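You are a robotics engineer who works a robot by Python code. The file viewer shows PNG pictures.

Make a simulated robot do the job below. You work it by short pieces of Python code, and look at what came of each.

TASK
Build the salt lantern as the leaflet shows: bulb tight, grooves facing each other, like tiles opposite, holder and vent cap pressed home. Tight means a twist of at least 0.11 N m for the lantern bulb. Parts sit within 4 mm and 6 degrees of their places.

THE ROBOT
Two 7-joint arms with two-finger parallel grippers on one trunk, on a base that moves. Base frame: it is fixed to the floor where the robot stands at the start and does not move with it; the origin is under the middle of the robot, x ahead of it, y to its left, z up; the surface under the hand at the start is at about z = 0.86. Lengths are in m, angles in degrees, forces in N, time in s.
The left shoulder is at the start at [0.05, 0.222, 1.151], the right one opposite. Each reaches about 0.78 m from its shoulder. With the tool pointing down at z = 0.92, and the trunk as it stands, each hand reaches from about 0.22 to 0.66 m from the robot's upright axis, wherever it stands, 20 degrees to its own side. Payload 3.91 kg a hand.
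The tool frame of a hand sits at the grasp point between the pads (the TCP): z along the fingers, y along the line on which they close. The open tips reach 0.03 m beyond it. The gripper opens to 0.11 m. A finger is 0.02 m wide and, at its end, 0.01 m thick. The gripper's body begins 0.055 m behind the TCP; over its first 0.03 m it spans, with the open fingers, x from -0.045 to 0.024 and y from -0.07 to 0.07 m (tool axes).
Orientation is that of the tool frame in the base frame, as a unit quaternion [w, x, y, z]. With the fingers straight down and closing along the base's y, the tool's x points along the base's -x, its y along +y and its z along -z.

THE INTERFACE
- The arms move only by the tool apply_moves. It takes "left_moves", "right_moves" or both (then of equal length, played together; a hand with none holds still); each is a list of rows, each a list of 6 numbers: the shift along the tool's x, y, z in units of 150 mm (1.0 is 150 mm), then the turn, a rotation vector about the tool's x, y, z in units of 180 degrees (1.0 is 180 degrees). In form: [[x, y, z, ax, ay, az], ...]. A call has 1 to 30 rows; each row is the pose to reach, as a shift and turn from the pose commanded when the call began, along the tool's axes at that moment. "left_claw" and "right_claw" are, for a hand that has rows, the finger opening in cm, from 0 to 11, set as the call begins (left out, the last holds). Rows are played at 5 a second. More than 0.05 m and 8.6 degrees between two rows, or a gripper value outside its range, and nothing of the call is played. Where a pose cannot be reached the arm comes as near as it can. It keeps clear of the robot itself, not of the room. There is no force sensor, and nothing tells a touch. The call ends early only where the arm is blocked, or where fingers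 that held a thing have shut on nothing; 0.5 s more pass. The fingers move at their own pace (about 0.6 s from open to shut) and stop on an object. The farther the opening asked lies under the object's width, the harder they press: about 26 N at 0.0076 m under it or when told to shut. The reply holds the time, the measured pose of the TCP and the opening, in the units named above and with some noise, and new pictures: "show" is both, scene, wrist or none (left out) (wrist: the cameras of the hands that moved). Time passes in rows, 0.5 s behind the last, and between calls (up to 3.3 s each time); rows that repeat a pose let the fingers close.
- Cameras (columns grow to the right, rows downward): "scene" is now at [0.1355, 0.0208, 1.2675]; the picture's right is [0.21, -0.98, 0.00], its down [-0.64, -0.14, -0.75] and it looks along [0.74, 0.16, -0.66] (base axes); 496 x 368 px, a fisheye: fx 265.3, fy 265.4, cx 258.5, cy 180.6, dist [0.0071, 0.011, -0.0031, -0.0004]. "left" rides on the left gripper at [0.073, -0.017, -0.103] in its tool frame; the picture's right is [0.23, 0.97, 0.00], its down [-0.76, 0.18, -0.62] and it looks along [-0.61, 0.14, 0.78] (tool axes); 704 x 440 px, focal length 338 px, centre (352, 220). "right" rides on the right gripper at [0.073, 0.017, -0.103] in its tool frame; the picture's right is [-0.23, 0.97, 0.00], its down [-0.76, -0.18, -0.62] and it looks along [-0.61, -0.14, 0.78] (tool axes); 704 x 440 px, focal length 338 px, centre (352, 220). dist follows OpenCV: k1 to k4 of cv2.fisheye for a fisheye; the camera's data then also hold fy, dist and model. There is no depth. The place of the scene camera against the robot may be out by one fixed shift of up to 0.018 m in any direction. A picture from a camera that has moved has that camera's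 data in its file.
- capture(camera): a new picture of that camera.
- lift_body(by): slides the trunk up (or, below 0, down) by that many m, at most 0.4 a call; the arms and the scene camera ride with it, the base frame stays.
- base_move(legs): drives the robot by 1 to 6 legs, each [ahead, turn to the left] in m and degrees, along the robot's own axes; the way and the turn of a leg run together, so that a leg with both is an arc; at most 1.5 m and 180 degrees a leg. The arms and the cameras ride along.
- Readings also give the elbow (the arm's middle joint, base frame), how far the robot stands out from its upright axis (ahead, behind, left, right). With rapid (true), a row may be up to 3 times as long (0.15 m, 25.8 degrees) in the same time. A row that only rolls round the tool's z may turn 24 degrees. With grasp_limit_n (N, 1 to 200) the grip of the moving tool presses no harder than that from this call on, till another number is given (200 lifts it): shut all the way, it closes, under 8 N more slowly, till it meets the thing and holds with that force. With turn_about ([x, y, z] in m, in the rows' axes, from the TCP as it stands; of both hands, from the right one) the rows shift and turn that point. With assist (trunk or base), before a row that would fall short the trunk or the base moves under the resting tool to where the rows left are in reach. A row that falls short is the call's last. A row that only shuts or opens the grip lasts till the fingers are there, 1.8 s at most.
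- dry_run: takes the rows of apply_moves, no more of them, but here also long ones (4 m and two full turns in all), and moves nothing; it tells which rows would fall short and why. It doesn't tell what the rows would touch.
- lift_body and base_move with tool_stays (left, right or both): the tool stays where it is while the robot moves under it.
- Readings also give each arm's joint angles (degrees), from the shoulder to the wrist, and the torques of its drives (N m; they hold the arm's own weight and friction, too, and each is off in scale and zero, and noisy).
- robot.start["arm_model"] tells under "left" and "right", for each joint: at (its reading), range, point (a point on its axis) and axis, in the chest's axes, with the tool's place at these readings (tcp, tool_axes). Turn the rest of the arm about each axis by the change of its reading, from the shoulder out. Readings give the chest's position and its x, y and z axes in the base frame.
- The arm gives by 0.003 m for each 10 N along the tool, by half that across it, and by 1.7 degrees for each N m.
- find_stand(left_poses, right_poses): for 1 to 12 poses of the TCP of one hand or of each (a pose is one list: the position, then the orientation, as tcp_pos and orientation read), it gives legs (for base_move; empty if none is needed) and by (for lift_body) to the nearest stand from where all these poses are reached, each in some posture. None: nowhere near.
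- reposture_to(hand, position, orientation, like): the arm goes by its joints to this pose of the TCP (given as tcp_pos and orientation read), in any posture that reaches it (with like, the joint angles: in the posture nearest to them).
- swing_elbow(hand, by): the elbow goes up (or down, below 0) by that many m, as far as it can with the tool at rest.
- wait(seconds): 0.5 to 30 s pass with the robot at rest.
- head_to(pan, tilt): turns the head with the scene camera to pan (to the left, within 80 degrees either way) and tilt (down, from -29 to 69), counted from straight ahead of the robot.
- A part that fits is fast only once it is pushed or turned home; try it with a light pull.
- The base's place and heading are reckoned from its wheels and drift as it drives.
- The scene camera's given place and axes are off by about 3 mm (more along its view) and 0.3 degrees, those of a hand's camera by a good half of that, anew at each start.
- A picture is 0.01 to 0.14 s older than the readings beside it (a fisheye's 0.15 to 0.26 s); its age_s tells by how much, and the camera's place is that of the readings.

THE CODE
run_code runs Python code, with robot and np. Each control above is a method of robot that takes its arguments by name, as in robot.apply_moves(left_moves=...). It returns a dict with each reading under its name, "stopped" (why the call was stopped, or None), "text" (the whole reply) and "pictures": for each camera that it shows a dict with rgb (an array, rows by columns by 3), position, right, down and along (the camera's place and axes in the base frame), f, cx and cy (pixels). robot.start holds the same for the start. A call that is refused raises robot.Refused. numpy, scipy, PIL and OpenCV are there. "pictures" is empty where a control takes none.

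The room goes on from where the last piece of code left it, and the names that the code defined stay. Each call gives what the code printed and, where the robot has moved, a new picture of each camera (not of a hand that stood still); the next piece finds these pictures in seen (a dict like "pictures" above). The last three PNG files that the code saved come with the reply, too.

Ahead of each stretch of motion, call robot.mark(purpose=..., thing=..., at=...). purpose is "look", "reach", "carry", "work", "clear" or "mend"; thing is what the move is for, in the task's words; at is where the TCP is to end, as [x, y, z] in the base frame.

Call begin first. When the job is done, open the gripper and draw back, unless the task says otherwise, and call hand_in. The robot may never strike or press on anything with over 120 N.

Request:
begin()

```text
The code runs in /workdir/runs/start0.
time_s: 0.0
left_tcp_pos: [0.3978, 0.2518, 1.1264]
left_orientation: [0.0, -0.001, 1.0, 0.0]
left_grip_width: 0.1099
left_joint angles: [131.4, 54.3, -110.5, 105.6, 116.1, -97.4, 48.7]
left_joint torques: [8.45, -3.7, 5.86, -2.62, 0.03, 0.06, 0.0]
left_elbow: [0.1956, 0.4516, 1.2706]
right_tcp_pos: [0.4394, -0.05, 1.111]
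right_orientation: [0.0, 0.0, 1.0, 0.0]
right_grip_width: 0.11
right_joint angles: [101.3, 19.3, -76.4, 87.4, -79.7, 107.5, -109.0]
right_joint torques: [13.75, -0.29, 5.86, -0.89, 0.0, -0.12, -0.17]
right_elbow: [0.3316, -0.3039, 1.2128]
trunk travel left (down, up): [-0.393, 0.089]
robot x, y, heading: [0.0006, 0.0017, -0.2]
stands out: [0.484, 0.293, 0.523, 0.368]
chest position: [-0.0011, -0.0008, 1.1518]
chest axes: [[1.0, 0.0, 0.0], [0.0, 1.0, 0.0], [0.0, 0.0, 1.0]]
head pan, tilt: [12.3, 41.2]
at 0 s; pictures: scene, right, left
```

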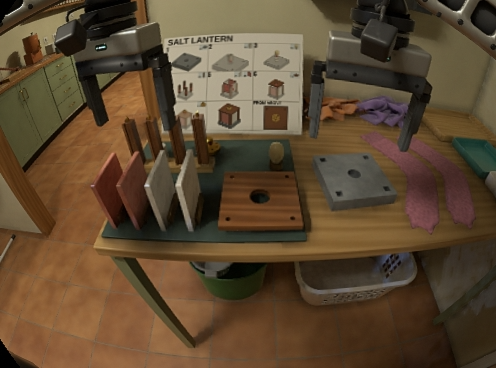

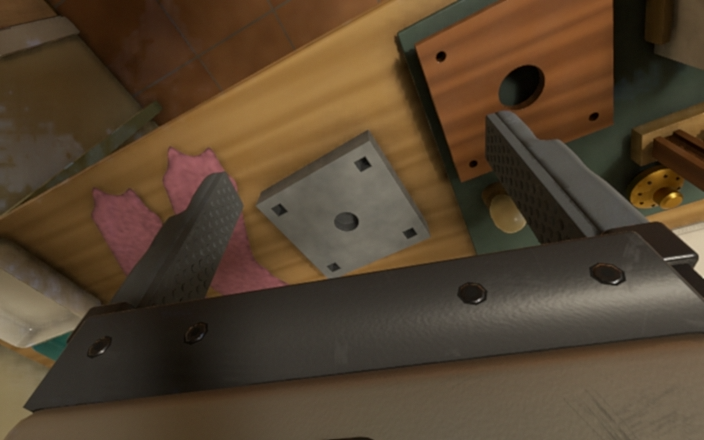

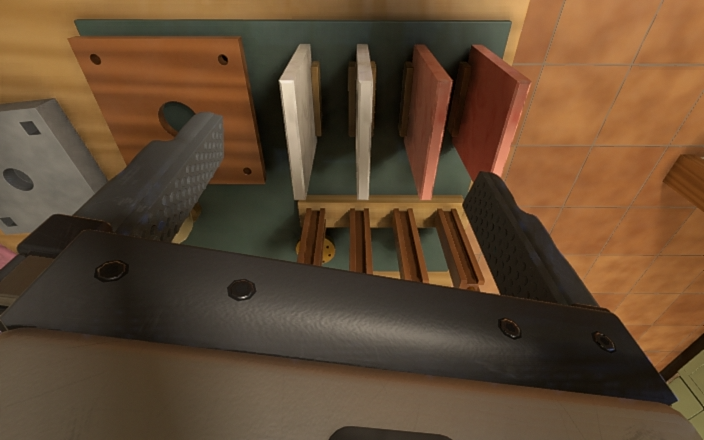

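```python
import numpy as np, cv2, os
from PIL import Image
print(os.getcwd())
print(robot.start.keys())
print(robot.start['text'])
P=robot.start['pictures']
for k,v in P.items():
    print(k,{a:(b if a!='rgb' else b.shape) for a,b in v.items()})
print(robot.start['arm_model'])
def crop(pic,x0,y0,x1,y1,s,name):
    im=pic['rgb'] if isinstance(pic,dict) else pic
    c=cv2.resize(im[y0:y1,x0:x1],None,fx=s,fy=s,interpolation=cv2.INTER_CUBIC)
    Image.fromarray(c).save(name)
crop(P['scene'],150,25,315,145,7,'a.png')
crop(P['scene'],80,100,410,260,4,'b.png')
```

```text
/workdir/runs/start0
dict_keys(['stopped', 'text', 'time_s', 'left_tcp_pos', 'left_orientation', 'left_grip_width', 'left_joint angles', 'left_joint torques', 'left_elbow', 'right_tcp_pos', 'right_orientation', 'right_grip_width', 'right_joint angles', 'right_joint torques', 'right_elbow', 'trunk travel left (down, up)', 'robot x, y, heading', 'stands out', 'chest position', 'chest axes', 'head pan, tilt', 'pictures', 'arm_model'])
time_s: 0.0
left_tcp_pos: [0.3978, 0.2518, 1.1264]
left_orientation: [0.0, -0.001, 1.0, 0.0]
left_grip_width: 0.1099
left_joint angles: [131.4, 54.3, -110.5, 105.6, 116.1, -97.4, 48.7]
left_joint torques: [8.45, -3.7, 5.86, -2.62, 0.03, 0.06, 0.0]
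left_elbow: [0.1956, 0.4516, 1.2706]
right_tcp_pos: [0.4394, -0.05, 1.111]
right_orientation: [0.0, 0.0, 1.0, 0.0]
right_grip_width: 0.11
right_joint angles: [101.3, 19.3, -76.4, 87.4, -79.7, 107.5, -109.0]
right_joint torques: [13.75, -0.29, 5.86, -0.89, 0.0, -0.12, -0.17]
right_elbow: [0.3316, -0.3039, 1.2128]
trunk travel left (down, up): [-0.393, 0.089]
robot x, y, heading: [0.0006, 0.0017, -0.2]
stands out: [0.484, 0.293, 0.523, 0.368]
chest position: [-0.0011, -0.0008, 1.1518]
chest axes: [[1.0, 0.0, 0.0], [0.0, 1.0, 0.0], [0.0, 0.0, 1.0]]
head pan, tilt: [12.3, 41.2]
scene {'position': array([0.1355, 0.0208, 1.2675]), 'right': array([ 0.2125, -0.9772,  0.    ]), 'down': array([-0.6437, -0.14  , -0.7524]), 'along': array([ 0.7352,  0.1599, -0.6587]), 'f': 265.3, 'cx': 258.5, 'cy': 180.6, 'fy': 265.4, 'dist': array([ 0.0071,  0.011 , -0.0031, -0.0004]), 'model': 'fisheye', 'age_s': 0.219, 'rgb': (368, 496, 3)}
right {'position': array([ 0.3659, -0.0333,  1.2169]), 'right': array([ 2.292e-01,  9.734e-01, -2.000e-04]), 'down': array([ 0.7616, -0.1792,  0.6228]), 'along': array([ 0.6062, -0.1429, -0.7823]), 'f': 338.1, 'cx': 352.0, 'cy': 220.0, 'age_s': 0.109, 'rgb': (440, 704, 3)}
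left {'position': array([0.325 , 0.2358, 1.2293]), 'right': array([-0.229 ,  0.9734, -0.    ]), 'down': array([0.7612, 0.179 , 0.6233]), 'along': array([ 0.6067,  0.1427, -0.782 ]), 'f': 338.1, 'cx': 352.0, 'cy': 220.0, 'age_s': 0.124, 'rgb': (440, 704, 3)}
{'left': {'at': [131.38, 54.34, -110.46, 105.59, 116.06, -97.36, 48.75], 'range': [[-66.0, 170.0], [-23.0, 147.0], [-147.0, 147.0], [2.0, 144.0], [-164.0, 164.0], [-115.0, 115.0], [-172.0, 172.0]], 'point': [[0.05, 0.1578, 0.0], [0.05, 0.2222, 0.0], [0.089, 0.2948, 0.0344], [0.1962, 0.4531, 0.1195], [0.2693, 0.3972, 0.1401], [0.3976, 0.2515, 0.1653], [0.3977, 0.2514, 0.1103]], 'axis': [[0.0, -1.0, 0.0], [-0.6611, 0.0, 0.7503], [-0.4374, -0.8125, -0.3853], [0.4063, 0.2037, -0.8907], [-0.6552, 0.7444, -0.1286], [-0.7506, -0.6607, -0.0002], [-0.0005, 0.0003, 1.0]], 'slides': [False, False, False, False, False, False, False], 'tcp': [0.3978, 0.2514, -0.0247], 'tool_axes': [[-1.0, -0.0018, -0.0005], [-0.0018, 1.0, -0.0003], [0.0005, -0.0003, -1.0]]}, 'right': {'at': [101.31, 19.33, -76.43, 87.43, -79.66, 107.53, -109.0], 'range': [[-66.0, 170.0], [-23.0, 147.0], [-147.0, 147.0], [2.0, 144.0], [-164.0, 164.0], [-115.0, 115.0], [-172.0, 172.0]], 'point': [[0.05, -0.1578, 0.0], [0.05, -0.2222, 0.0], [0.1326, -0.2518, 0.0165], [0.3308, -0.3024, 0.0609], [0.3776, -0.2268, 0.0921], [0.4385, -0.0502, 0.1511], [0.4385, -0.0502, 0.0961]], 'axis': [[0.0, -1.0, 0.0], [0.1961, 0.0, -0.9806], [0.9253, -0.3311, 0.185], [-0.2668, -0.2214, 0.938], [0.3107, 0.9015, 0.3012], [-0.9454, 0.326, -0.0005], [0.0005, -0.0001, -1.0]], 'slides': [False, False, False, False, False, False, False], 'tcp': [0.4386, -0.0503, -0.0389], 'tool_axes': [[-1.0, 0.0005, -0.0005], [0.0005, 1.0, -0.0001], [0.0005, -0.0001, -1.0]]}}
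at 0 s; pictures: a.png, b.png
```

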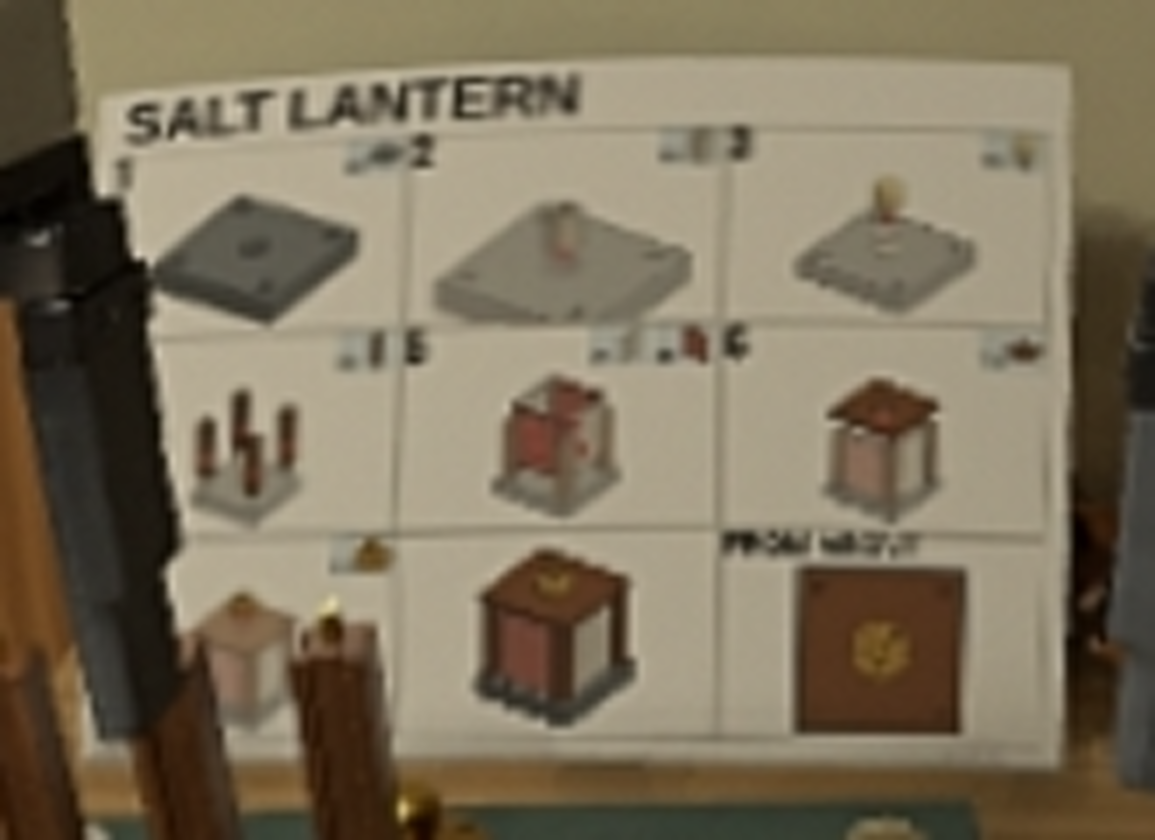

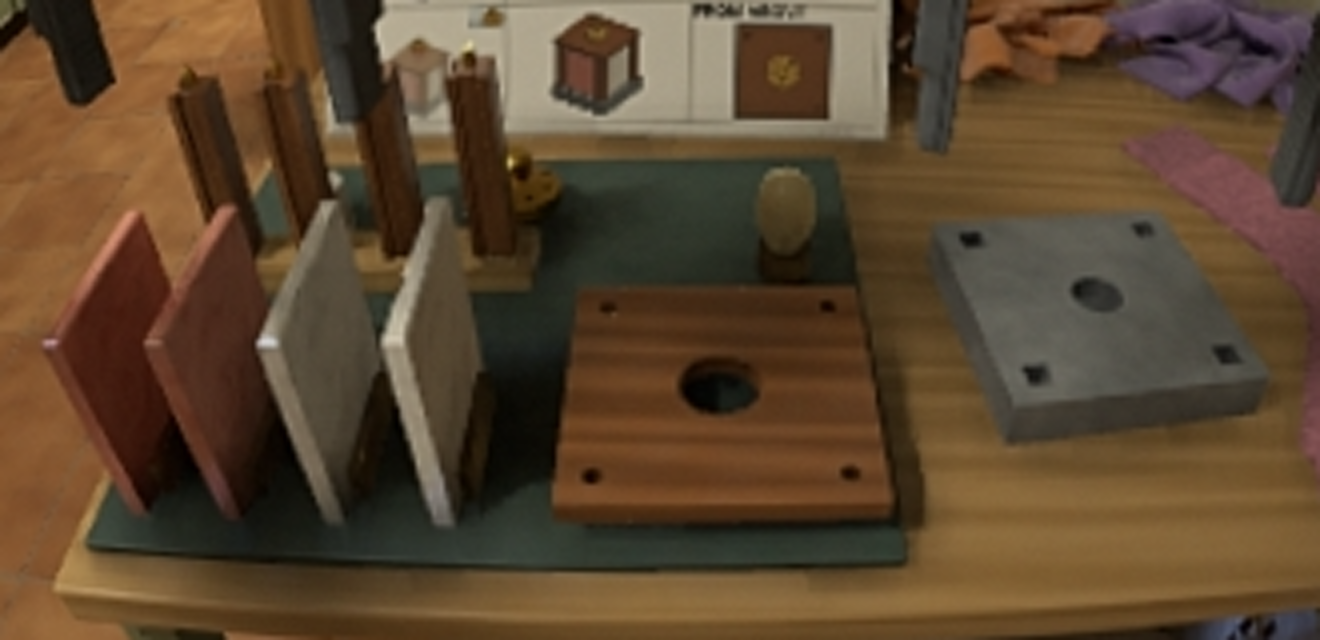

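```python
from scipy.spatial.transform import Rotation as Rot
from scipy.optimize import least_squares
np.set_printoptions(precision=4,suppress=True,linewidth=150)
def camR(c): return np.stack([c['right'],c['down'],c['along']],1)
def ray(c,uv):
    u,v=uv
    x=(u-c['cx'])/c['f']; y=(v-c['cy'])/c.get('fy',c['f'])
    if c.get('model')=='fisheye':
        td=np.hypot(x,y); k=c['dist']; t=td
        for _ in range(20):
            t=td/(1+k[0]*t**2+k[1]*t**4+k[2]*t**6+k[3]*t**8)
        d=np.array([x/td*np.sin(t),y/td*np.sin(t),np.cos(t)]) if td>1e-9 else np.array([0,0,1.])
    else:
        d=np.array([x,y,1.]); d/=np.linalg.norm(d)
    return camR(c)@d
def proj(c,p):
    p=np.atleast_2d(np.array(p,float))
    q=(p-c['position'])@camR(c)
    if c.get('model')=='fisheye':
        r=np.hypot(q[:,0],q[:,1]); t=np.arctan2(r,q[:,2]); k=c['dist']
        td=t*(1+k[0]*t**2+k[1]*t**4+k[2]*t**6+k[3]*t**8)
        o=np.stack([c['cx']+c['f']*td*q[:,0]/r,c['cy']+c['fy']*td*q[:,1]/r],1)
    else:
        o=np.stack([c['cx']+c['f']*q[:,0]/q[:,2],c['cy']+c['f']*q[:,1]/q[:,2]],1)
    return o if len(o)>1 else o[0]
def onz(c,uv,z):
    d=ray(c,uv); return c['position']+d*(z-c['position'][2])/d[2]
def tri(obs):
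    A=np.zeros((3,3)); b=np.zeros(3)
    for c,uv in obs:
        d=ray(c,uv); M=np.eye(3)-np.outer(d,d); A+=M; b+=M@c['position']
    p=np.linalg.solve(A,b)
    return p,[np.round(proj(c,p)-uv,1) for c,uv in obs]
def avg(cam,n=8):
    ps=[robot.capture(camera=cam)['pictures'][cam] for _ in range(n)]
    o=dict(ps[-1]); o['rgb']=np.clip(np.mean([p['rgb'].astype(float) for p in ps],0)+.5,0,255).astype(np.uint8)
    for k in ['position','right','down','along']: o[k]=np.mean([p[k] for p in ps],0)
    return o
def crop(pic,x0,y0,x1,y1,s,name,gain=1.0,gamma=1.0,pts=None,lines=None,grid=True):
    im=pic['rgb'] if isinstance(pic,dict) else pic
    x0=max(0,int(x0));y0=max(0,int(y0));x1=int(x1);y1=int(y1)
    c=im[y0:y1,x0:x1].astype(np.float32)
    c=cv2.resize(c,None,fx=s,fy=s,interpolation=cv2.INTER_CUBIC)
    c=np.ascontiguousarray(np.clip(255*(np.clip(c*gain,0,255)/255)**gamma,0,255).astype(np.uint8))
    f=lambda u,v:(int(round((u-x0+.5)*s-.5)),int(round((v-y0+.5)*s-.5)))
    if grid:
        st=10 if s>=5 else (20 if s>=2.5 else 50)
        for u in range((x0//st+1)*st,x1,st):
            a=f(u,y0)[0]; cv2.line(c,(a,0),(a,8),(255,255,0),1); cv2.putText(c,str(u),(a-12,20),0,.38,(255,255,0),1)
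        for v in range((y0//st+1)*st,y1,st):
            a=f(x0,v)[1]; cv2.line(c,(0,a),(8,a),(255,255,0),1); cv2.putText(c,str(v),(10,a+4),0,.38,(255,255,0),1)
    if pts is not None:
        for u,v in np.atleast_2d(pts): cv2.drawMarker(c,f(u,v),(0,255,0),cv2.MARKER_CROSS,9,1)
    if lines is not None:
        for L in lines:
            for a,b in zip(L[:-1],L[1:]): cv2.line(c,f(*a),f(*b),(0,255,255),1,cv2.LINE_AA)
    if name: Image.fromarray(c).save(name)
    return c
S0=avg('scene',12);L0=avg('left',6);R0=avg('right',6)
print(S0['position'],L0['position'],R0['position'])
crop(S0,150,25,315,145,7,'a.png',gain=1.3)
crop(L0,150,10,550,310,3.2,'b.png',gamma=.7)
crop(R0,380,0,704,260,4,'c.png',gamma=.7)
print(robot.capture(camera='scene')['text'])
```

```text
[0.1355 0.0208 1.2675] [0.325  0.2358 1.2293] [ 0.3659 -0.0333  1.2169]
taken
at 0 s; pictures: a.png, b.png, c.png
```

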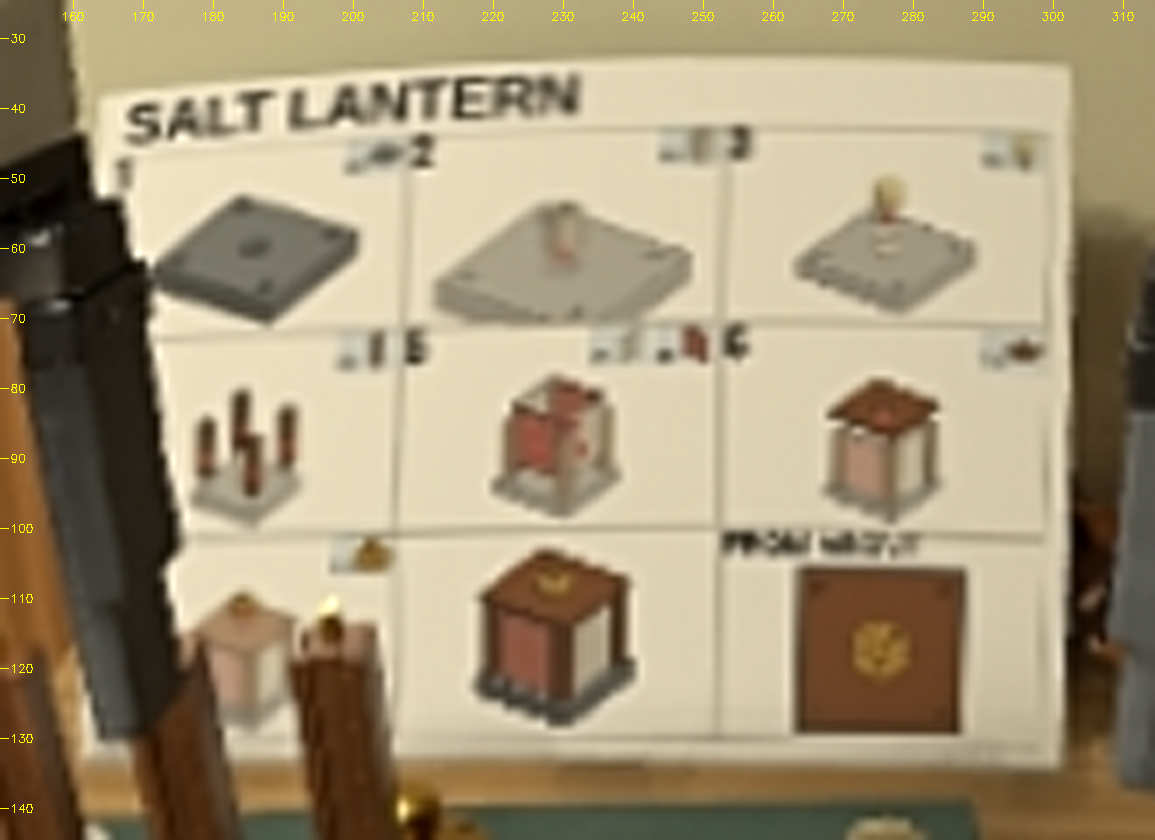

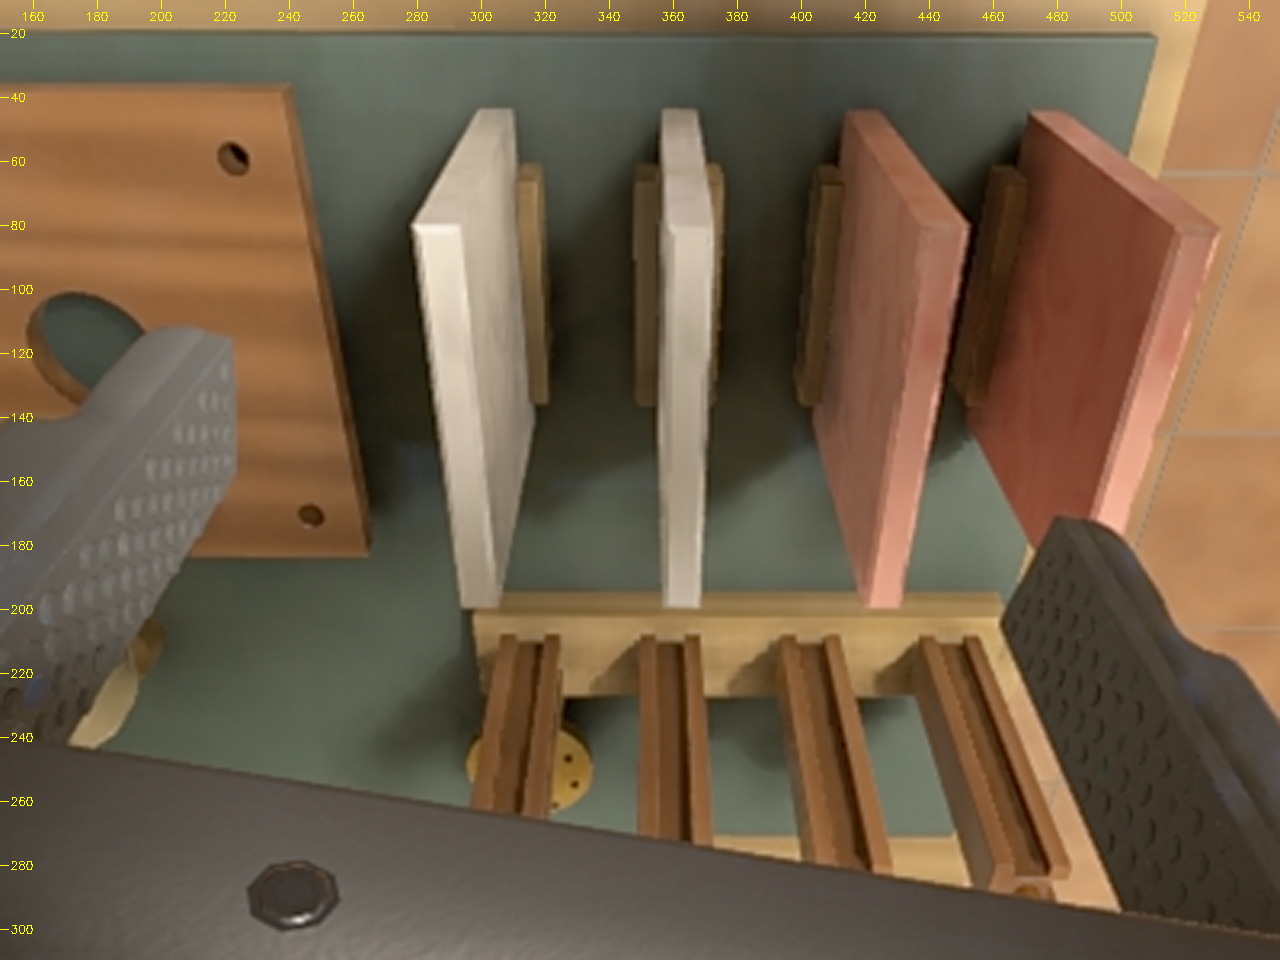

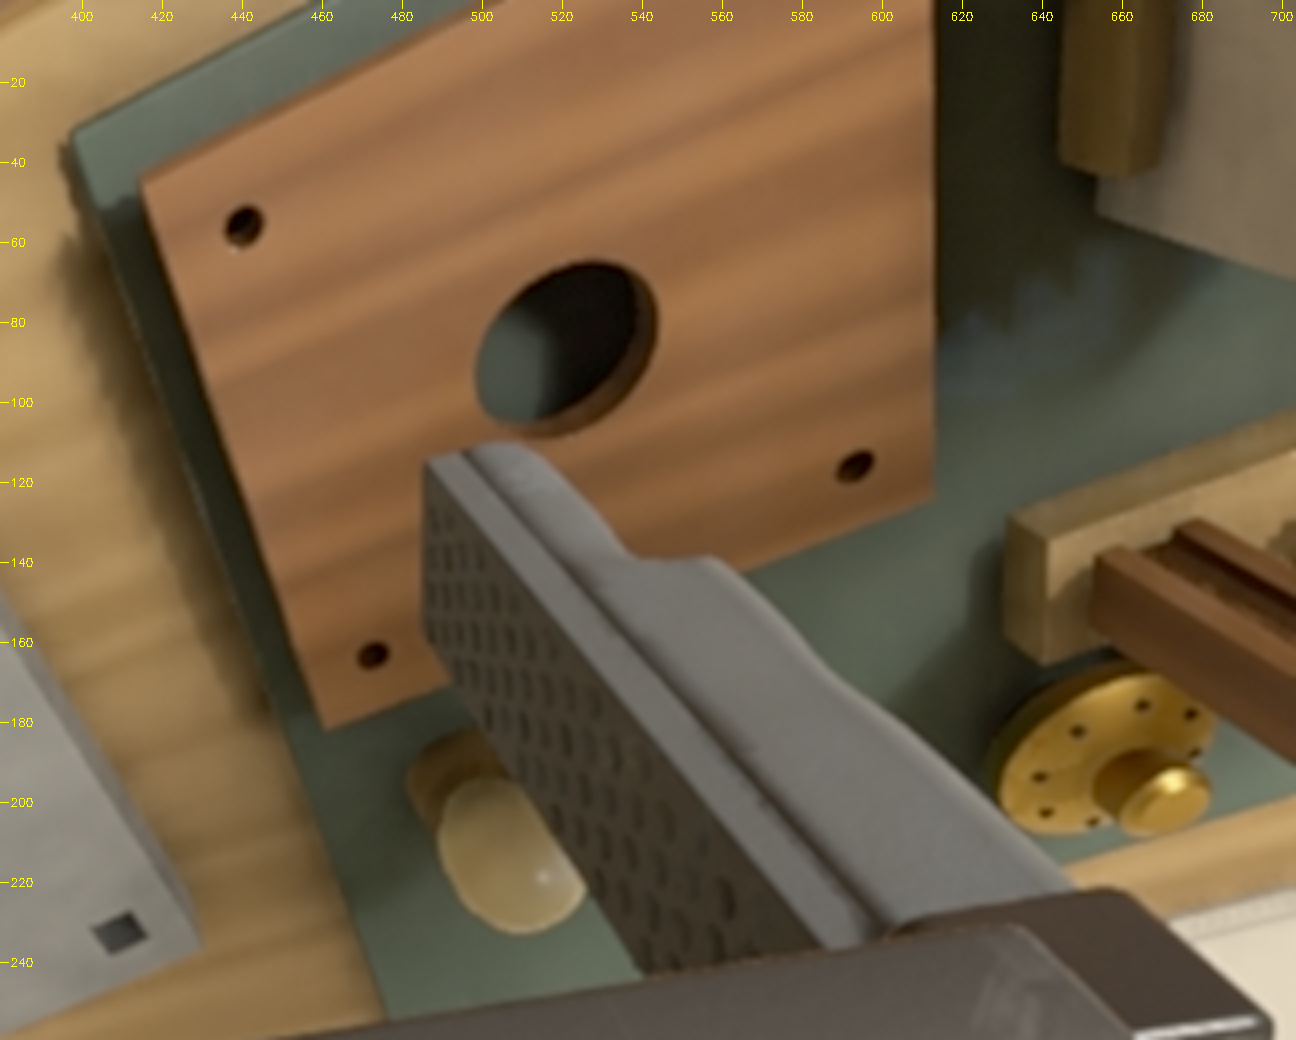

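```python
crop(S0,110,105,230,185,10,'a.png',gain=1.3,gamma=.8)
crop(L0,0,10,280,260,4.4,'b.png',gamma=.8)
crop(R0,245,115,445,290,6,'c.png',gamma=.9)
```

```text
at 0 s; pictures: a.png, b.png, c.png
```

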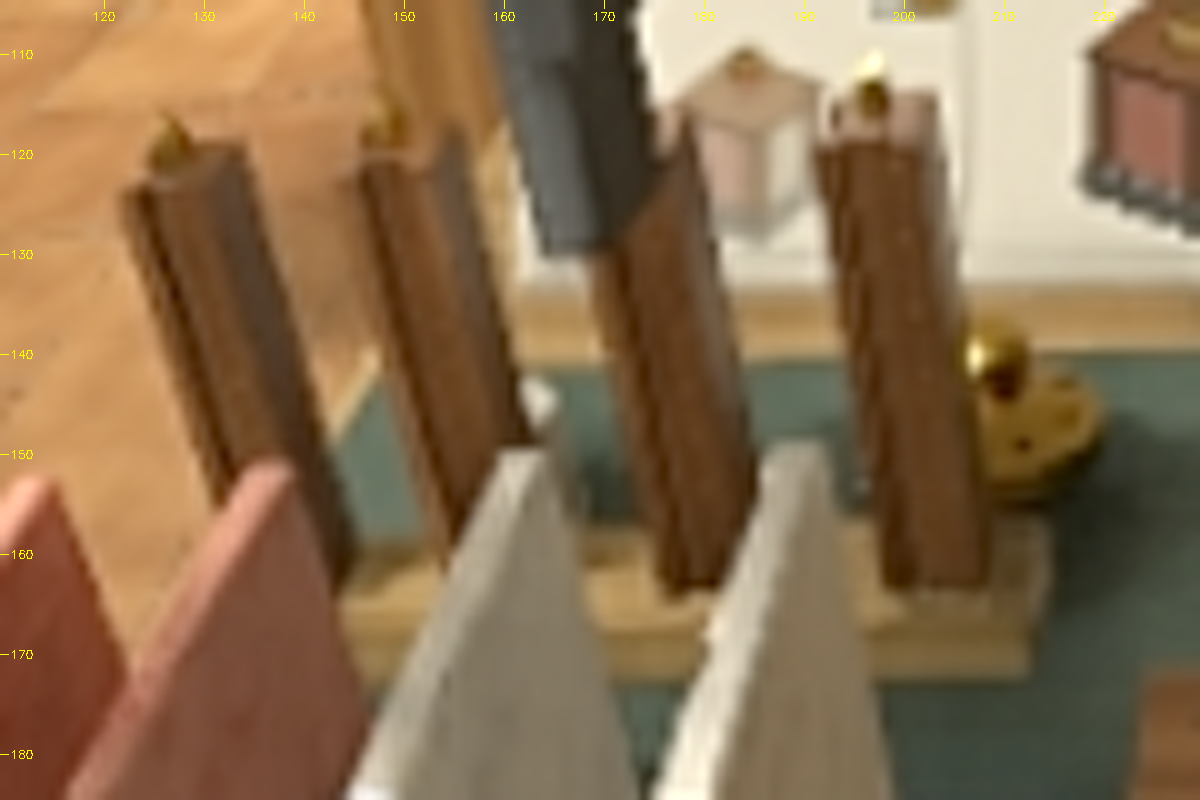

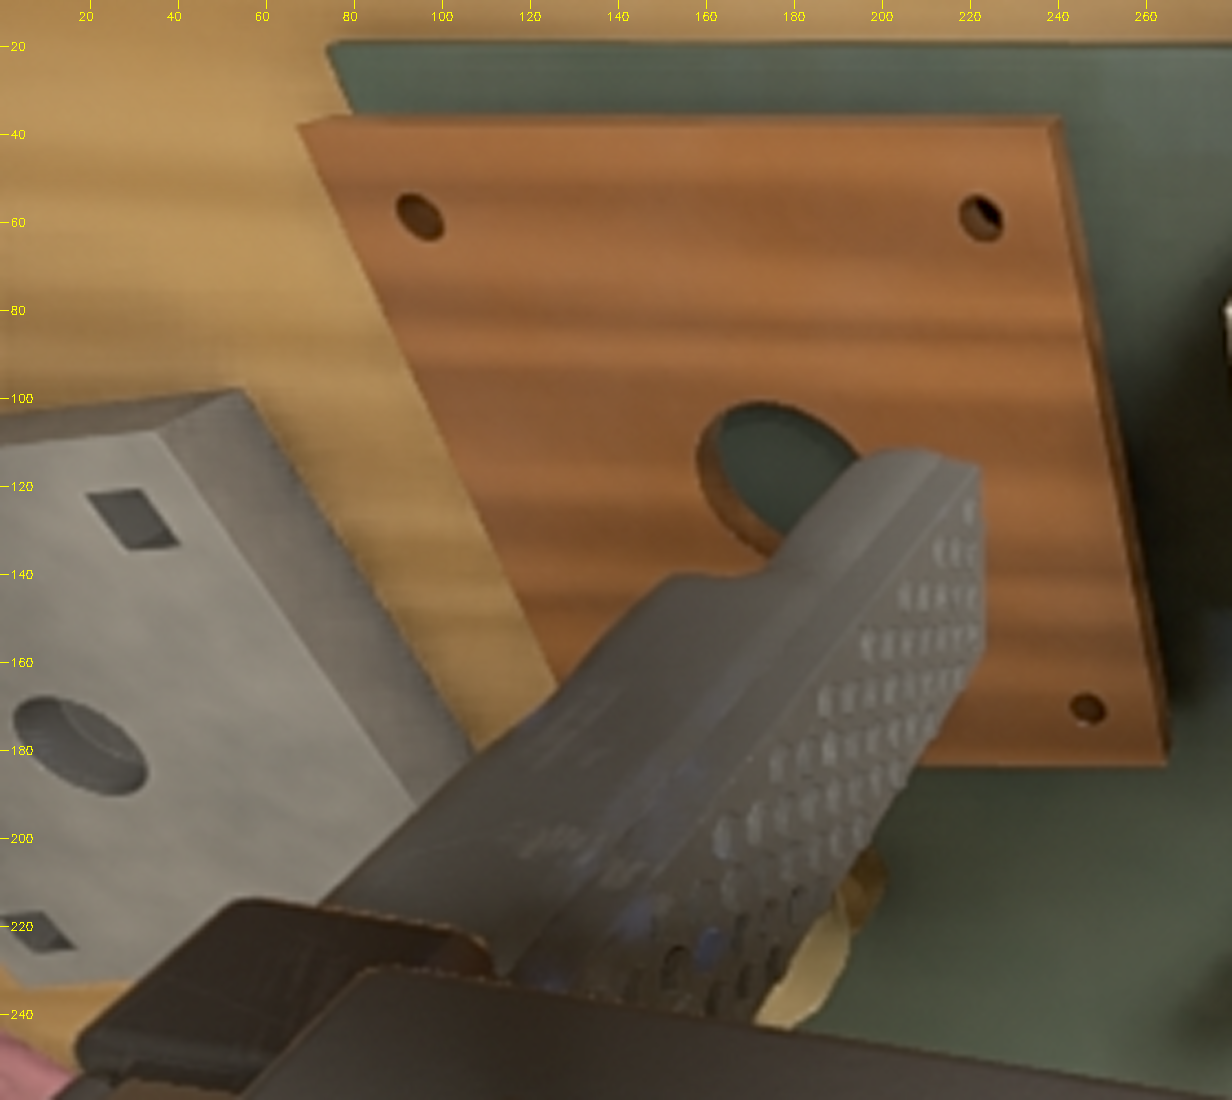

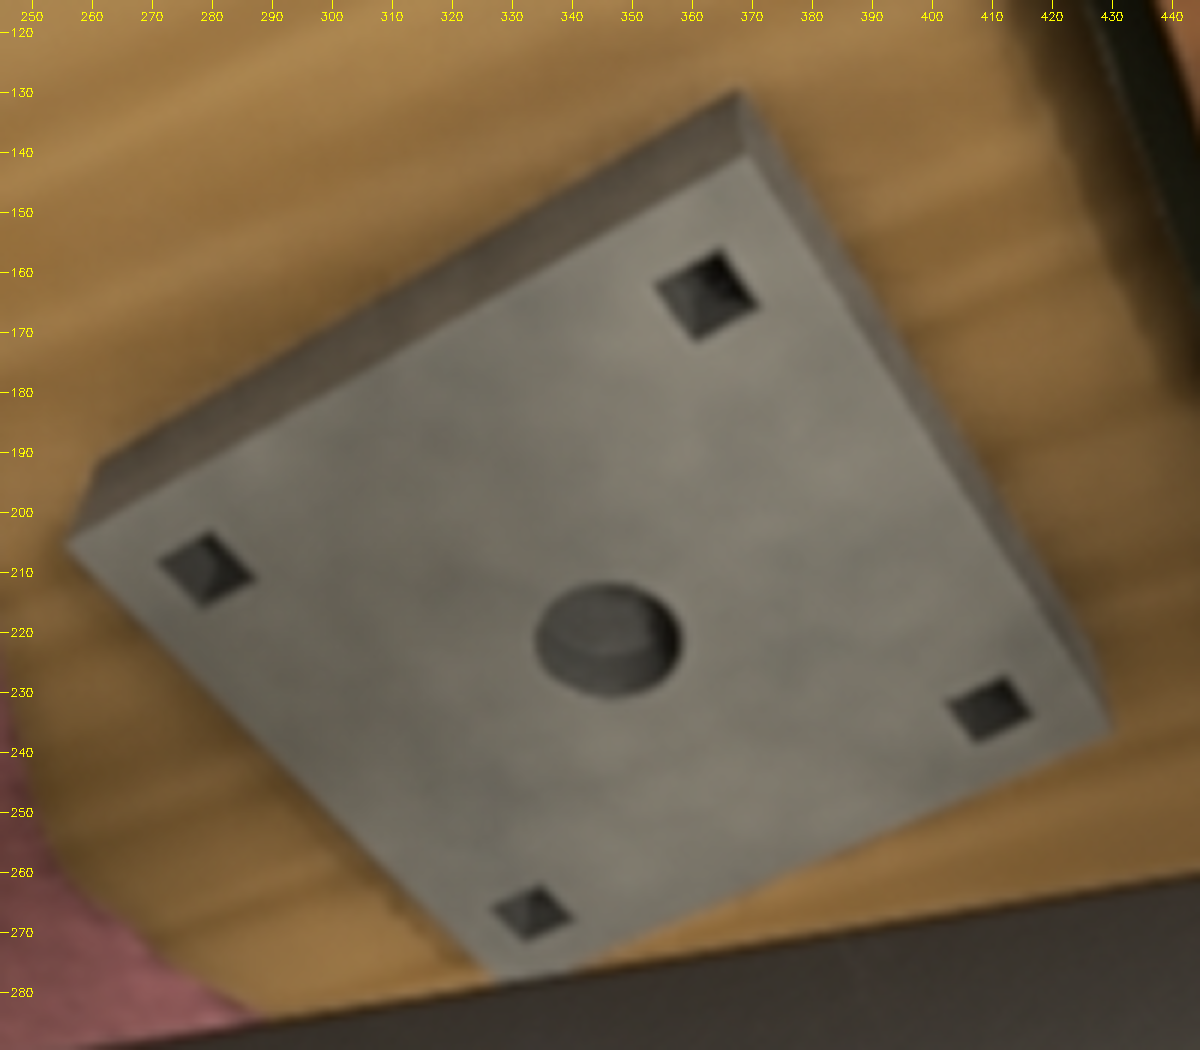

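```python
crop(S0,205,132,325,245,9,'a.png',gain=1.3,gamma=.8)
crop(S0,300,140,410,220,11,'b.png',gain=1.3,gamma=.8)
crop(S0,85,140,215,250,9,'c.png',gain=1.3,gamma=.8)
```

```text
at 0 s; pictures: a.png, b.png, c.png
```

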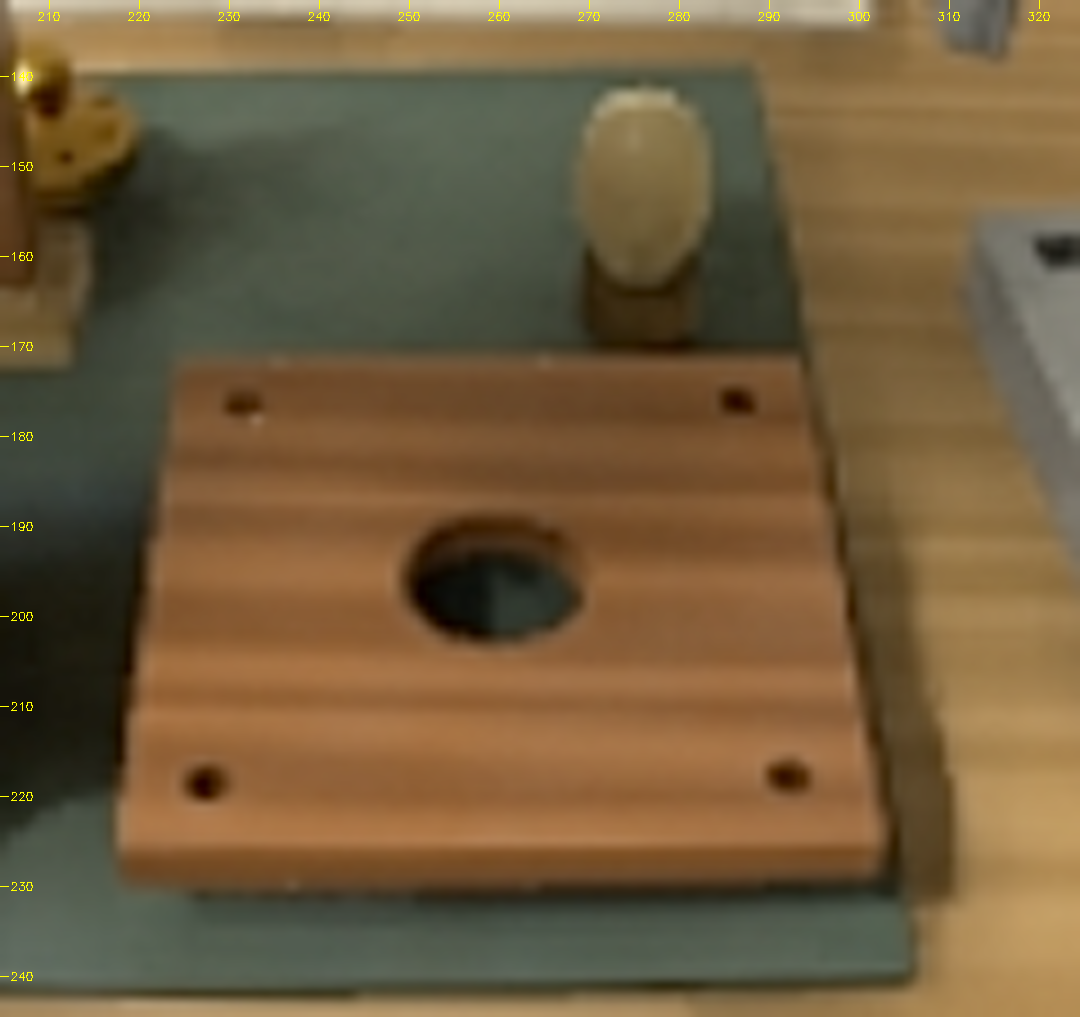

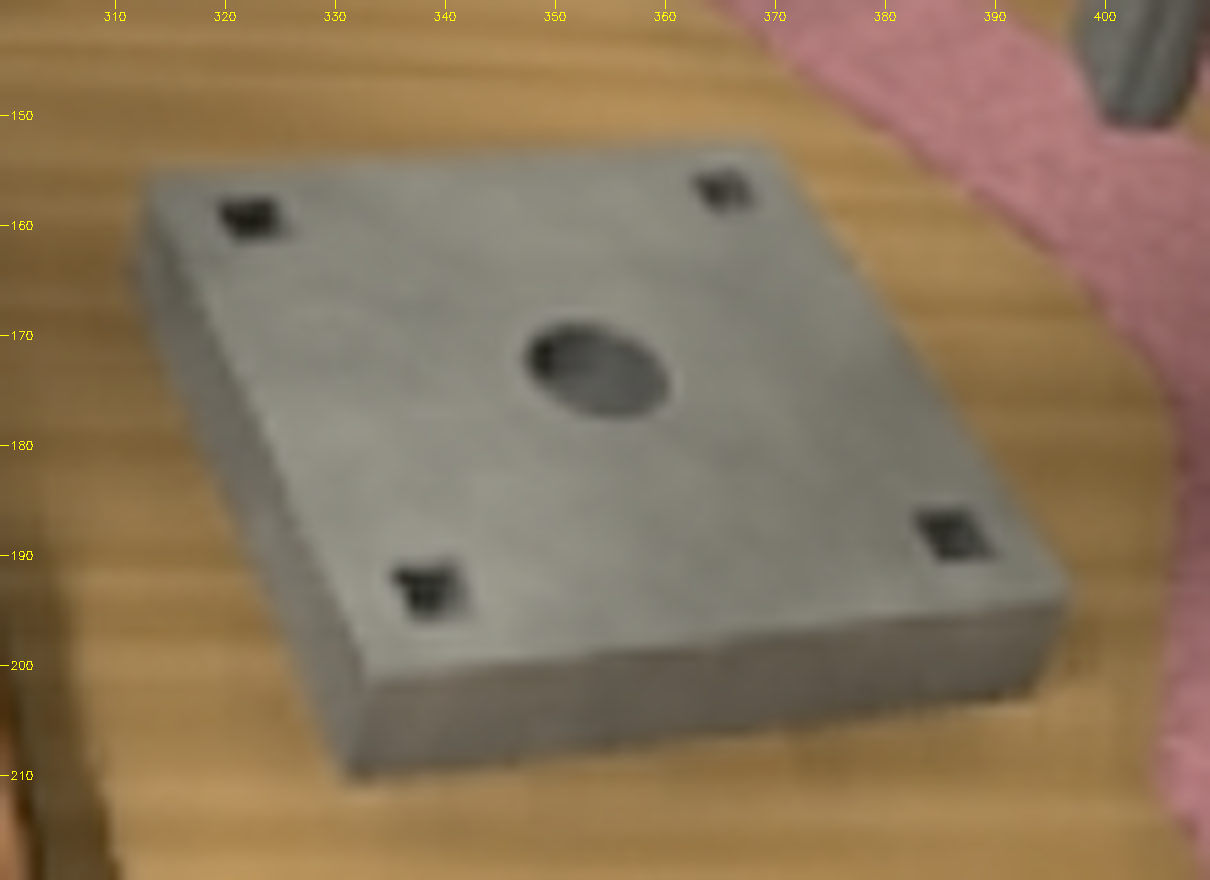

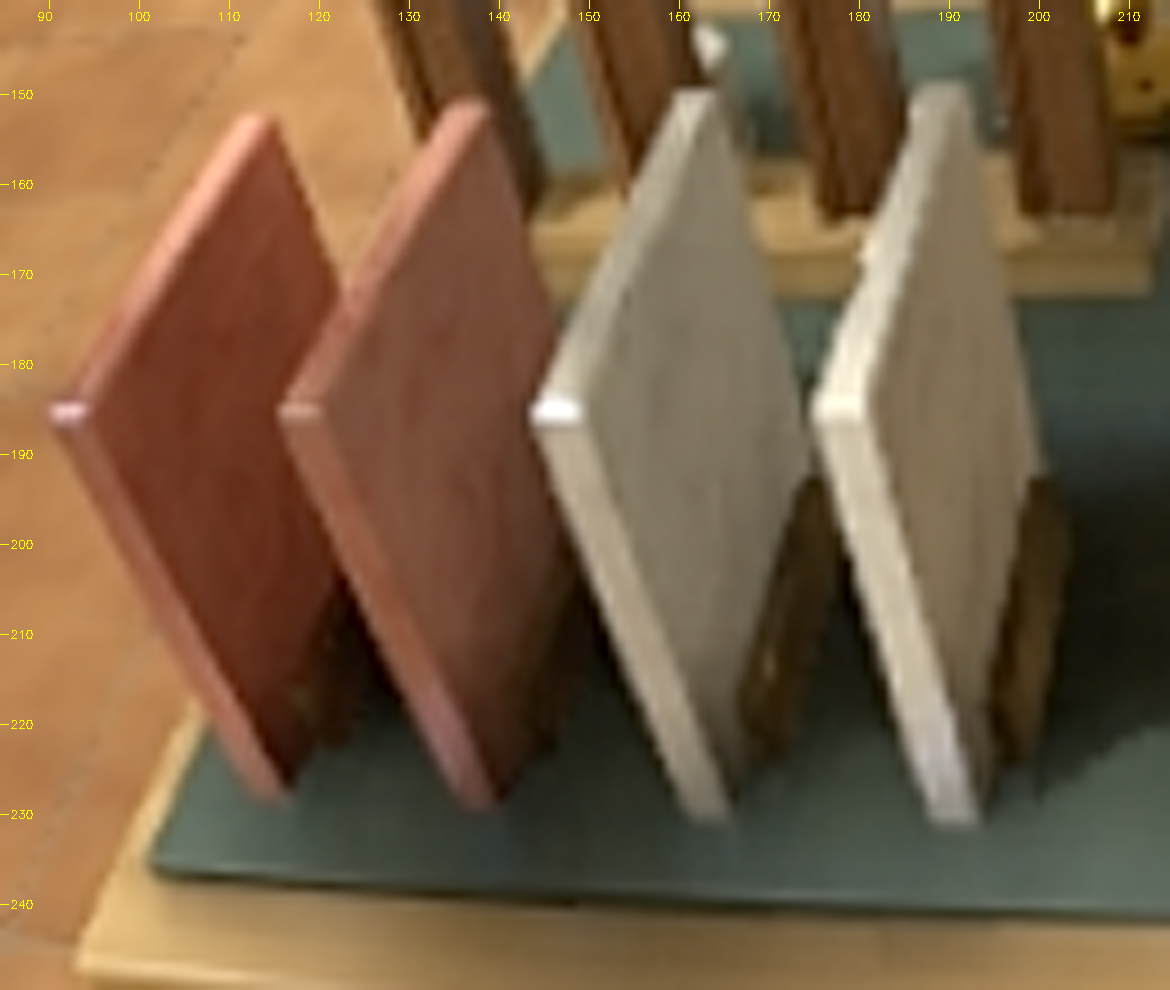

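```python
obs={
'roofNR':{'L':(95.1,58.9),'R':(440.6,56.4),'S':(292.1,217.8)},
'roofNL':{'L':(222.6,59.2),'S':(227.3,218.6)},
'roofFL':{'L':(246.7,170.7),'R':(593.4,116.1),'S':(231.3,176.4)},
'roofFR':{'R':(472.9,163.4),'S':(286.4,176.0)},
'bNL':{'L':(29.6,127.6),'R':(362.3,163.8),'S':(338.7,193.2)},
'bNR':{'R':(279.1,209.6),'S':(386.2,188.2)},
'bFL':{'R':(409.4,232.8),'S':(322.5,159.5)},
'bFR':{'L':(7.6,221.2),'R':(333.3,266.8),'S':(365.4,156.8)},
'bC':{'L':(17.8,179.2),'R':(345.9,221.3),'S':(353.7,173.3)}}
C={'L':L0,'R':R0,'S':S0}
for k,o in obs.items():
    if 'L' in o and 'R' in o: print(k,'LR',*tri([(C[a],o[a]) for a in 'LR']))
for k,o in obs.items():
    print(k,*tri([(C[a],o[a]) for a in o]))
def adj(c,dp,dr):
    o=dict(c); M=Rot.from_rotvec(dr).as_matrix(); o['position']=c['position']+dp
    for k in ['right','down','along']: o[k]=M@c[k]
    return o
def res(x):
    Cs={a:adj(C[a],x[6*i:6*i+3],x[6*i+3:6*i+6]) for i,a in enumerate('LRS')}
    r=[]
    for j,(k,o) in enumerate(obs.items()):
        for a in o: r+=list((proj(Cs[a],x[18+3*j:21+3*j])-o[a])/.3)
    sg=[.001]*3+[.002]*3+[.001]*3+[.002]*3+[.01]*3+[.004]*3
    return np.r_[r,x[:18]/sg]
x0=np.r_[np.zeros(18),np.concatenate([tri([(C[a],o[a]) for a in o])[0] for o in obs.values()])]
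s=least_squares(res,x0); print(s.cost,s.x[:18].reshape(3,6)); 
for k,p in zip(obs,s.x[18:].reshape(-1,3)): print(k,p)
Sa=adj(S0,s.x[12:15],s.x[15:18])
```

```text
roofNR LR [0.4538 0.0255 0.8968] [array([-0.1,  0. ]), array([ 0.1, -0. ])]
roofFL LR [0.5405 0.165  0.8985] [array([-0.1,  0.4]), array([-0. , -0.5])]
bNL LR [ 0.547  -0.0643  0.887 ] [array([-0.1,  0.1]), array([ 0. , -0.1])]
bFR LR [ 0.6972 -0.1384  0.8859] [array([-0.2,  0.6]), array([-0. , -0.5])]
bC LR [ 0.6225 -0.1016  0.8857] [array([-0.1,  0.2]), array([ 0. , -0.2])]
roofNR [0.4535 0.0268 0.9014] [array([-1.6,  1.2]), array([2.6, 0.4]), array([0.4, 1.3])]
roofNL [0.4248 0.1413 0.9068] [array([-0.4,  0.4]), array([-0.2,  0.2])]
roofFL [0.5391 0.1656 0.9031] [array([-0.5,  1.6]), array([ 3.6, -0.2]), array([0.9, 1.4])]
roofFR [0.563  0.0514 0.9071] [array([2.6, 0.5]), array([1. , 0.7])]
bNL [ 0.5448 -0.0613  0.8936] [array([-2.4,  1.4]), array([2.4, 0.6]), array([0.3, 1.5])]
bNR [ 0.571  -0.1663  0.9083] [array([ 0.5, -0.3]), array([ 0.3, -0.1])]
bFL [ 0.6444 -0.0241  0.9045] [array([2.4, 0.2]), array([1.1, 0.5])]
bFR [ 0.6918 -0.1337  0.894 ] [array([-2.9,  2. ]), array([2. , 0.6]), array([0.1, 1.7])]
bC [ 0.6188 -0.0979  0.8932] [array([-2.8,  1.6]), array([2.1, 0.8]), array([0.1, 1.7])]
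3.7077151459471747 [[-0.0004 -0.0001  0.0007 -0.001  -0.001  -0.0007]
 [ 0.0004  0.0001 -0.0007 -0.0002  0.0003  0.0012]
 [ 0.0009 -0.0024 -0.006   0.0018  0.0027 -0.0035]]
roofNR [0.4535 0.0252 0.8981]
roofNL [0.427  0.1386 0.8989]
roofFL [0.5402 0.1644 0.8992]
roofFR [0.5668 0.0511 0.8986]
bNL [ 0.5458 -0.0637  0.8893]
bNR [ 0.5841 -0.1748  0.8889]
bFL [ 0.6568 -0.0262  0.8888]
bFR [ 0.6945 -0.1369  0.8889]
bC [ 0.6206 -0.1006  0.8885]
at 0 s; pictures: none, as the robot has not moved
```

```python
La=adj(L0,s.x[0:3],s.x[3:6]);Ra=adj(R0,s.x[6:9],s.x[9:12])
def px(x0,y0,s): return lambda a,b:(x0+(a+.5)/s-.5,y0+(b+.5)/s-.5)
l=px(150,10,3.2); sc=px(85,140,9); sp=px(110,105,10); r=px(380,0,4); sr=px(205,132,9); sb=px(300,140,11); rb=px(245,115,6); lb=px(0,10,4.4)
T={'t1 near top':[(La,l(437,228)),(Sa,sc(840,408))],
't1 far top':[(La,l(479,605)),(Sa,sc(940,88))],
't1 near bot':[(La,l(497,110)),(Sa,sc(955,825))],
't2 near top':[(La,l(688,228)),(Sa,sc(557,410))],
't2 far top':[(La,l(682,605)),(Sa,sc(698,92))],
't2 near bot':[(La,l(679,110)),(Sa,sc(708,820))],
't3 near top':[(La,l(944,228)),(Sa,sc(300,410))],
't3 far top':[(La,l(883,606)),(Sa,sc(470,102))],
't4 near top':[(La,l(1196,230)),(Sa,sc(70,411))],
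'p4 pin':[(La,l(1033,893)),(Sa,sp(170,155))],
'rack near right top':[(La,l(473,616)),(Ra,r(1047,541)),(Sa,sp(1030,625))],
'rack near right bot':[(Ra,r(1008,516)),(Sa,sp(1028,675))],
'p1 near right bot':[(La,l(501,636)),(Ra,r(1098,555)),(Sa,sp(985,588))],
'knob':[(Ra,r(1170,803)),(Sa,sp(995,340))],
'bulb centre':[(Ra,r(510,857)),(Sa,sr(643,185))],
'mat NR':[(La,lb(328,45)),(Ra,r(72,135)),(Sa,sr(915,975))],
'mat NL':[(La,l(1157,37)),(Sa,sc(150,868))],
'base NL bot':[(La,lb(243,389)),(Ra,rb(739,90)),(Sa,sb(345,783))],
'base NL top':[(La,lb(160,431)),(Ra,rb(748,156)),(Sa,sb(368,680))],
'roof NR top':[(La,lb(298,125)),(Ra,r(141,187)),(Sa,sr(886,843))],
'roof FL top':[(La,lb(1166,766)),(Ra,r(934,496)),(Sa,sr(178,360))],
}
for k,o in T.items(): print(k,*tri(o))
print('holder ray', [onz(Sa,(163,144),z) for z in (.88,.89,.9,.91)])
print('leaflet bottom',onz(Sa,(162,133),.862),onz(Sa,(301,134),.862))
print('mat far',onz(Sa,(148,141),.865),onz(Sa,(288,139),.865))
for uv in [(164,38),(302,33)]: print([onz(Sa,uv,z) for z in (1.05,1.1,1.12,1.15)])
```

```text
t1 near top [0.4041 0.2071 0.9875] [array([-0.4,  0.3]), array([-0.2,  0.1])]
t1 far top [0.5004 0.2294 0.9877] [array([ 0. , -0.1]), array([-0., -0.])]
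t1 near bot [0.4038 0.2074 0.8699] [array([ 0.1, -0.1]), array([ 0.1, -0.1])]
t2 near top [0.3914 0.2599 0.9884] [array([-0.2,  0.2]), array([-0.1,  0. ])]
t2 far top [0.4886 0.2828 0.9878] [array([-0.8,  0.7]), array([-0.4,  0.3])]
t2 near bot [0.3909 0.2609 0.8705] [array([ 0.4, -0.4]), array([ 0.2, -0.1])]
t3 near top [0.3789 0.3131 0.989 ] [array([-0.6,  0.4]), array([-0.3,  0.1])]
t3 far top [0.4764 0.3362 0.9878] [array([-1.1,  0.8]), array([-0.5,  0.3])]
t4 near top [0.3667 0.3658 0.9894] [array([-0.5,  0.2]), array([-0.2,  0. ])]
p4 pin [0.5545 0.4115 1.01  ] [array([-1. ,  0.7]), array([-0.4,  0.3])]
rack near right top [0.5807 0.2246 0.8848] [array([-0.4, -0.2]), array([-1.6, -0.1]), array([-0.7, -0.4])]
rack near right bot [0.5806 0.2256 0.8692] [array([-0.5, -0.3]), array([-0.1, -0.2])]
p1 near right bot [0.5857 0.2367 0.8887] [array([-0.5,  0.3]), array([-0.5, -0.1]), array([-0.4,  0. ])]
knob [0.6494 0.2541 0.9168] [array([-1. , -0.6]), array([-0.2, -0.4])]
bulb centre [0.6351 0.085  0.9089] [array([-0.7, -0.4]), array([-0.2, -0.3])]
mat NR [ 0.4336 -0.0066  0.8656] [array([-0. , -0.4]), array([-0.6,  0.1]), array([-0.3, -0.3])]
mat NL [0.3417 0.392  0.8662] [array([-0.5,  0.3]), array([-0.2,  0.1])]
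base NL bot [ 0.5217 -0.0521  0.859 ] [array([-0.4,  0. ]), array([-0.3,  0.1]), array([-0.3,  0. ])]
base NL top [ 0.5214 -0.0514  0.8876] [array([-0.1, -0.1]), array([-0.2, -0. ]), array([-0.1, -0.1])]
roof NR top [0.441  0.0042 0.8967] [array([-0.4, -0.3]), array([-0.4,  0.3]), array([-0.3, -0.1])]
roof FL top [0.5532 0.1848 0.8988] [array([-0.4, -0. ]), array([-0.3,  0.2]), array([-0.3,  0. ])]
holder ray [array([0.6551, 0.3983, 0.88  ]), array([0.6415, 0.3883, 0.89  ]), array([0.6279, 0.3784, 0.9   ]), array([0.6143, 0.3684, 0.91  ])]
leaflet bottom [0.736  0.4513 0.862 ] [0.8071 0.0361 0.862 ]
mat far [0.6831 0.4707 0.865 ] [0.7662 0.0697 0.865 ]
[array([1.295 , 0.7325, 1.05  ]), array([1.0211, 0.5637, 1.1   ]), array([0.9116, 0.4962, 1.12  ]), array([0.7473, 0.3949, 1.15  ])]
[array([1.4386, 0.0886, 1.05  ]), array([1.1308, 0.072 , 1.1   ]), array([1.0077, 0.0654, 1.12  ]), array([0.823 , 0.0554, 1.15  ])]
at 0 s; pictures: none, as the robot has not moved
```

```python
AM=robot.start['arm_model']
def fk(hand,q):
    m=AM[hand]; M=np.eye(3); t=np.zeros(3); pts=[]
    for i in range(7):
        a=np.array(m['axis'][i]); a=a/np.linalg.norm(a); p=np.array(m['point'][i])
        pts.append(M@p+t)
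        Ri=Rot.from_rotvec(a*np.radians(q[i]-m['at'][i])).as_matrix()
        t=t+M@(p-Ri@p); M=M@Ri
    return M@np.array(m['tcp'])+t, M@np.array(m['tool_axes']).T, np.array(pts)
def Rz(d): return Rot.from_euler('z',d,degrees=True).as_matrix()
def Ry(d): return Rot.from_euler('y',d,degrees=True).as_matrix()
def Rx(d): return Rot.from_euler('x',d,degrees=True).as_matrix()
D0=np.diag([-1.,1,-1])
def down(yaw,tilt=0): return Rz(yaw)@D0@Ry(tilt)
def quat(M): q=Rot.from_matrix(M).as_quat(); return [float(q[3]),float(q[0]),float(q[1]),float(q[2])]
def qmat(q): return Rot.from_quat([q[1],q[2],q[3],q[0]]).as_matrix()
def pose(p,M): return [float(a) for a in p]+quat(M)
LP=[pose([.62,.385,.91],down(193)),pose([.62,-.10,.93],down(150)),pose([.555,.411,1.0],down(13)),pose([.695,-.137,1.0],down(19)),pose([.695,-.137,1.15],down(19)),pose([.415,.378,.99],down(13)),pose([.452,.218,1.14],down(13)),pose([.452,.218,.99],down(13)),pose([.48,.1,.915],down(13))]
print(robot.find_stand(left_poses=LP))
for uv in [(192,347),(230,298),(300,300),(400,290),(440,322),(435,300),(430,255)]: print(uv,onz(Sa,uv,0))
for uv in [(94,246),(250,257),(495,238),(430,112)]: print(uv,onz(Sa,uv,.86))
_,_,pts=fk('left',AM['left']['at']); print(np.linalg.norm(pts[3]-pts[1]),np.linalg.norm(pts[5]-pts[3]))
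for e in (2,20,40,60,90,120,144):
    q=list(AM['left']['at']); q[3]=e; pts=fk('left',q)[2]; print(e,np.linalg.norm(pts[5]-pts[1]))
crop(S0,0,0,200,140,6,'a.png',gamma=.6)
crop(S0,296,0,496,160,6,'b.png',gamma=.6)
```

```text
{'stopped': None, 'text': 'legs: [[0.0, -45.0], [0.2121, 0.0], [0.0, 30.0]]\nby: 0.0', 'legs': [[0.0, -45.0], [0.2121, 0.0], [0.0, 30.0]], 'by': 0.0, 'pictures': {}}
(192, 347) [0.3392 0.3784 0.    ]
(230, 298) [0.6368 0.2746 0.    ]
(300, 300) [ 0.6962 -0.0715  0.    ]
(400, 290) [ 0.8147 -0.6228  0.    ]
(440, 322) [ 0.6266 -0.8589  0.    ]
(435, 300) [ 0.7609 -0.8456  0.    ]
(430, 255) [ 1.0734 -0.8702  0.    ]
(94, 246) [0.3176 0.399  0.86  ]
(250, 257) [0.3802 0.0868 0.86  ]
(495, 238) [ 0.497 -0.477  0.86 ]
(430, 112) [ 1.1557 -0.4964  0.86  ]
0.29827755530713335 0.28862113574719367
2 0.586140816936807
20 0.5835900846682798
40 0.5639217571478079
60 0.5271244505807487
90 0.44239478333963134
120 0.32754385280761045
144 0.21920760578731502
at 0 s; pictures: scene, a.png, b.png
```

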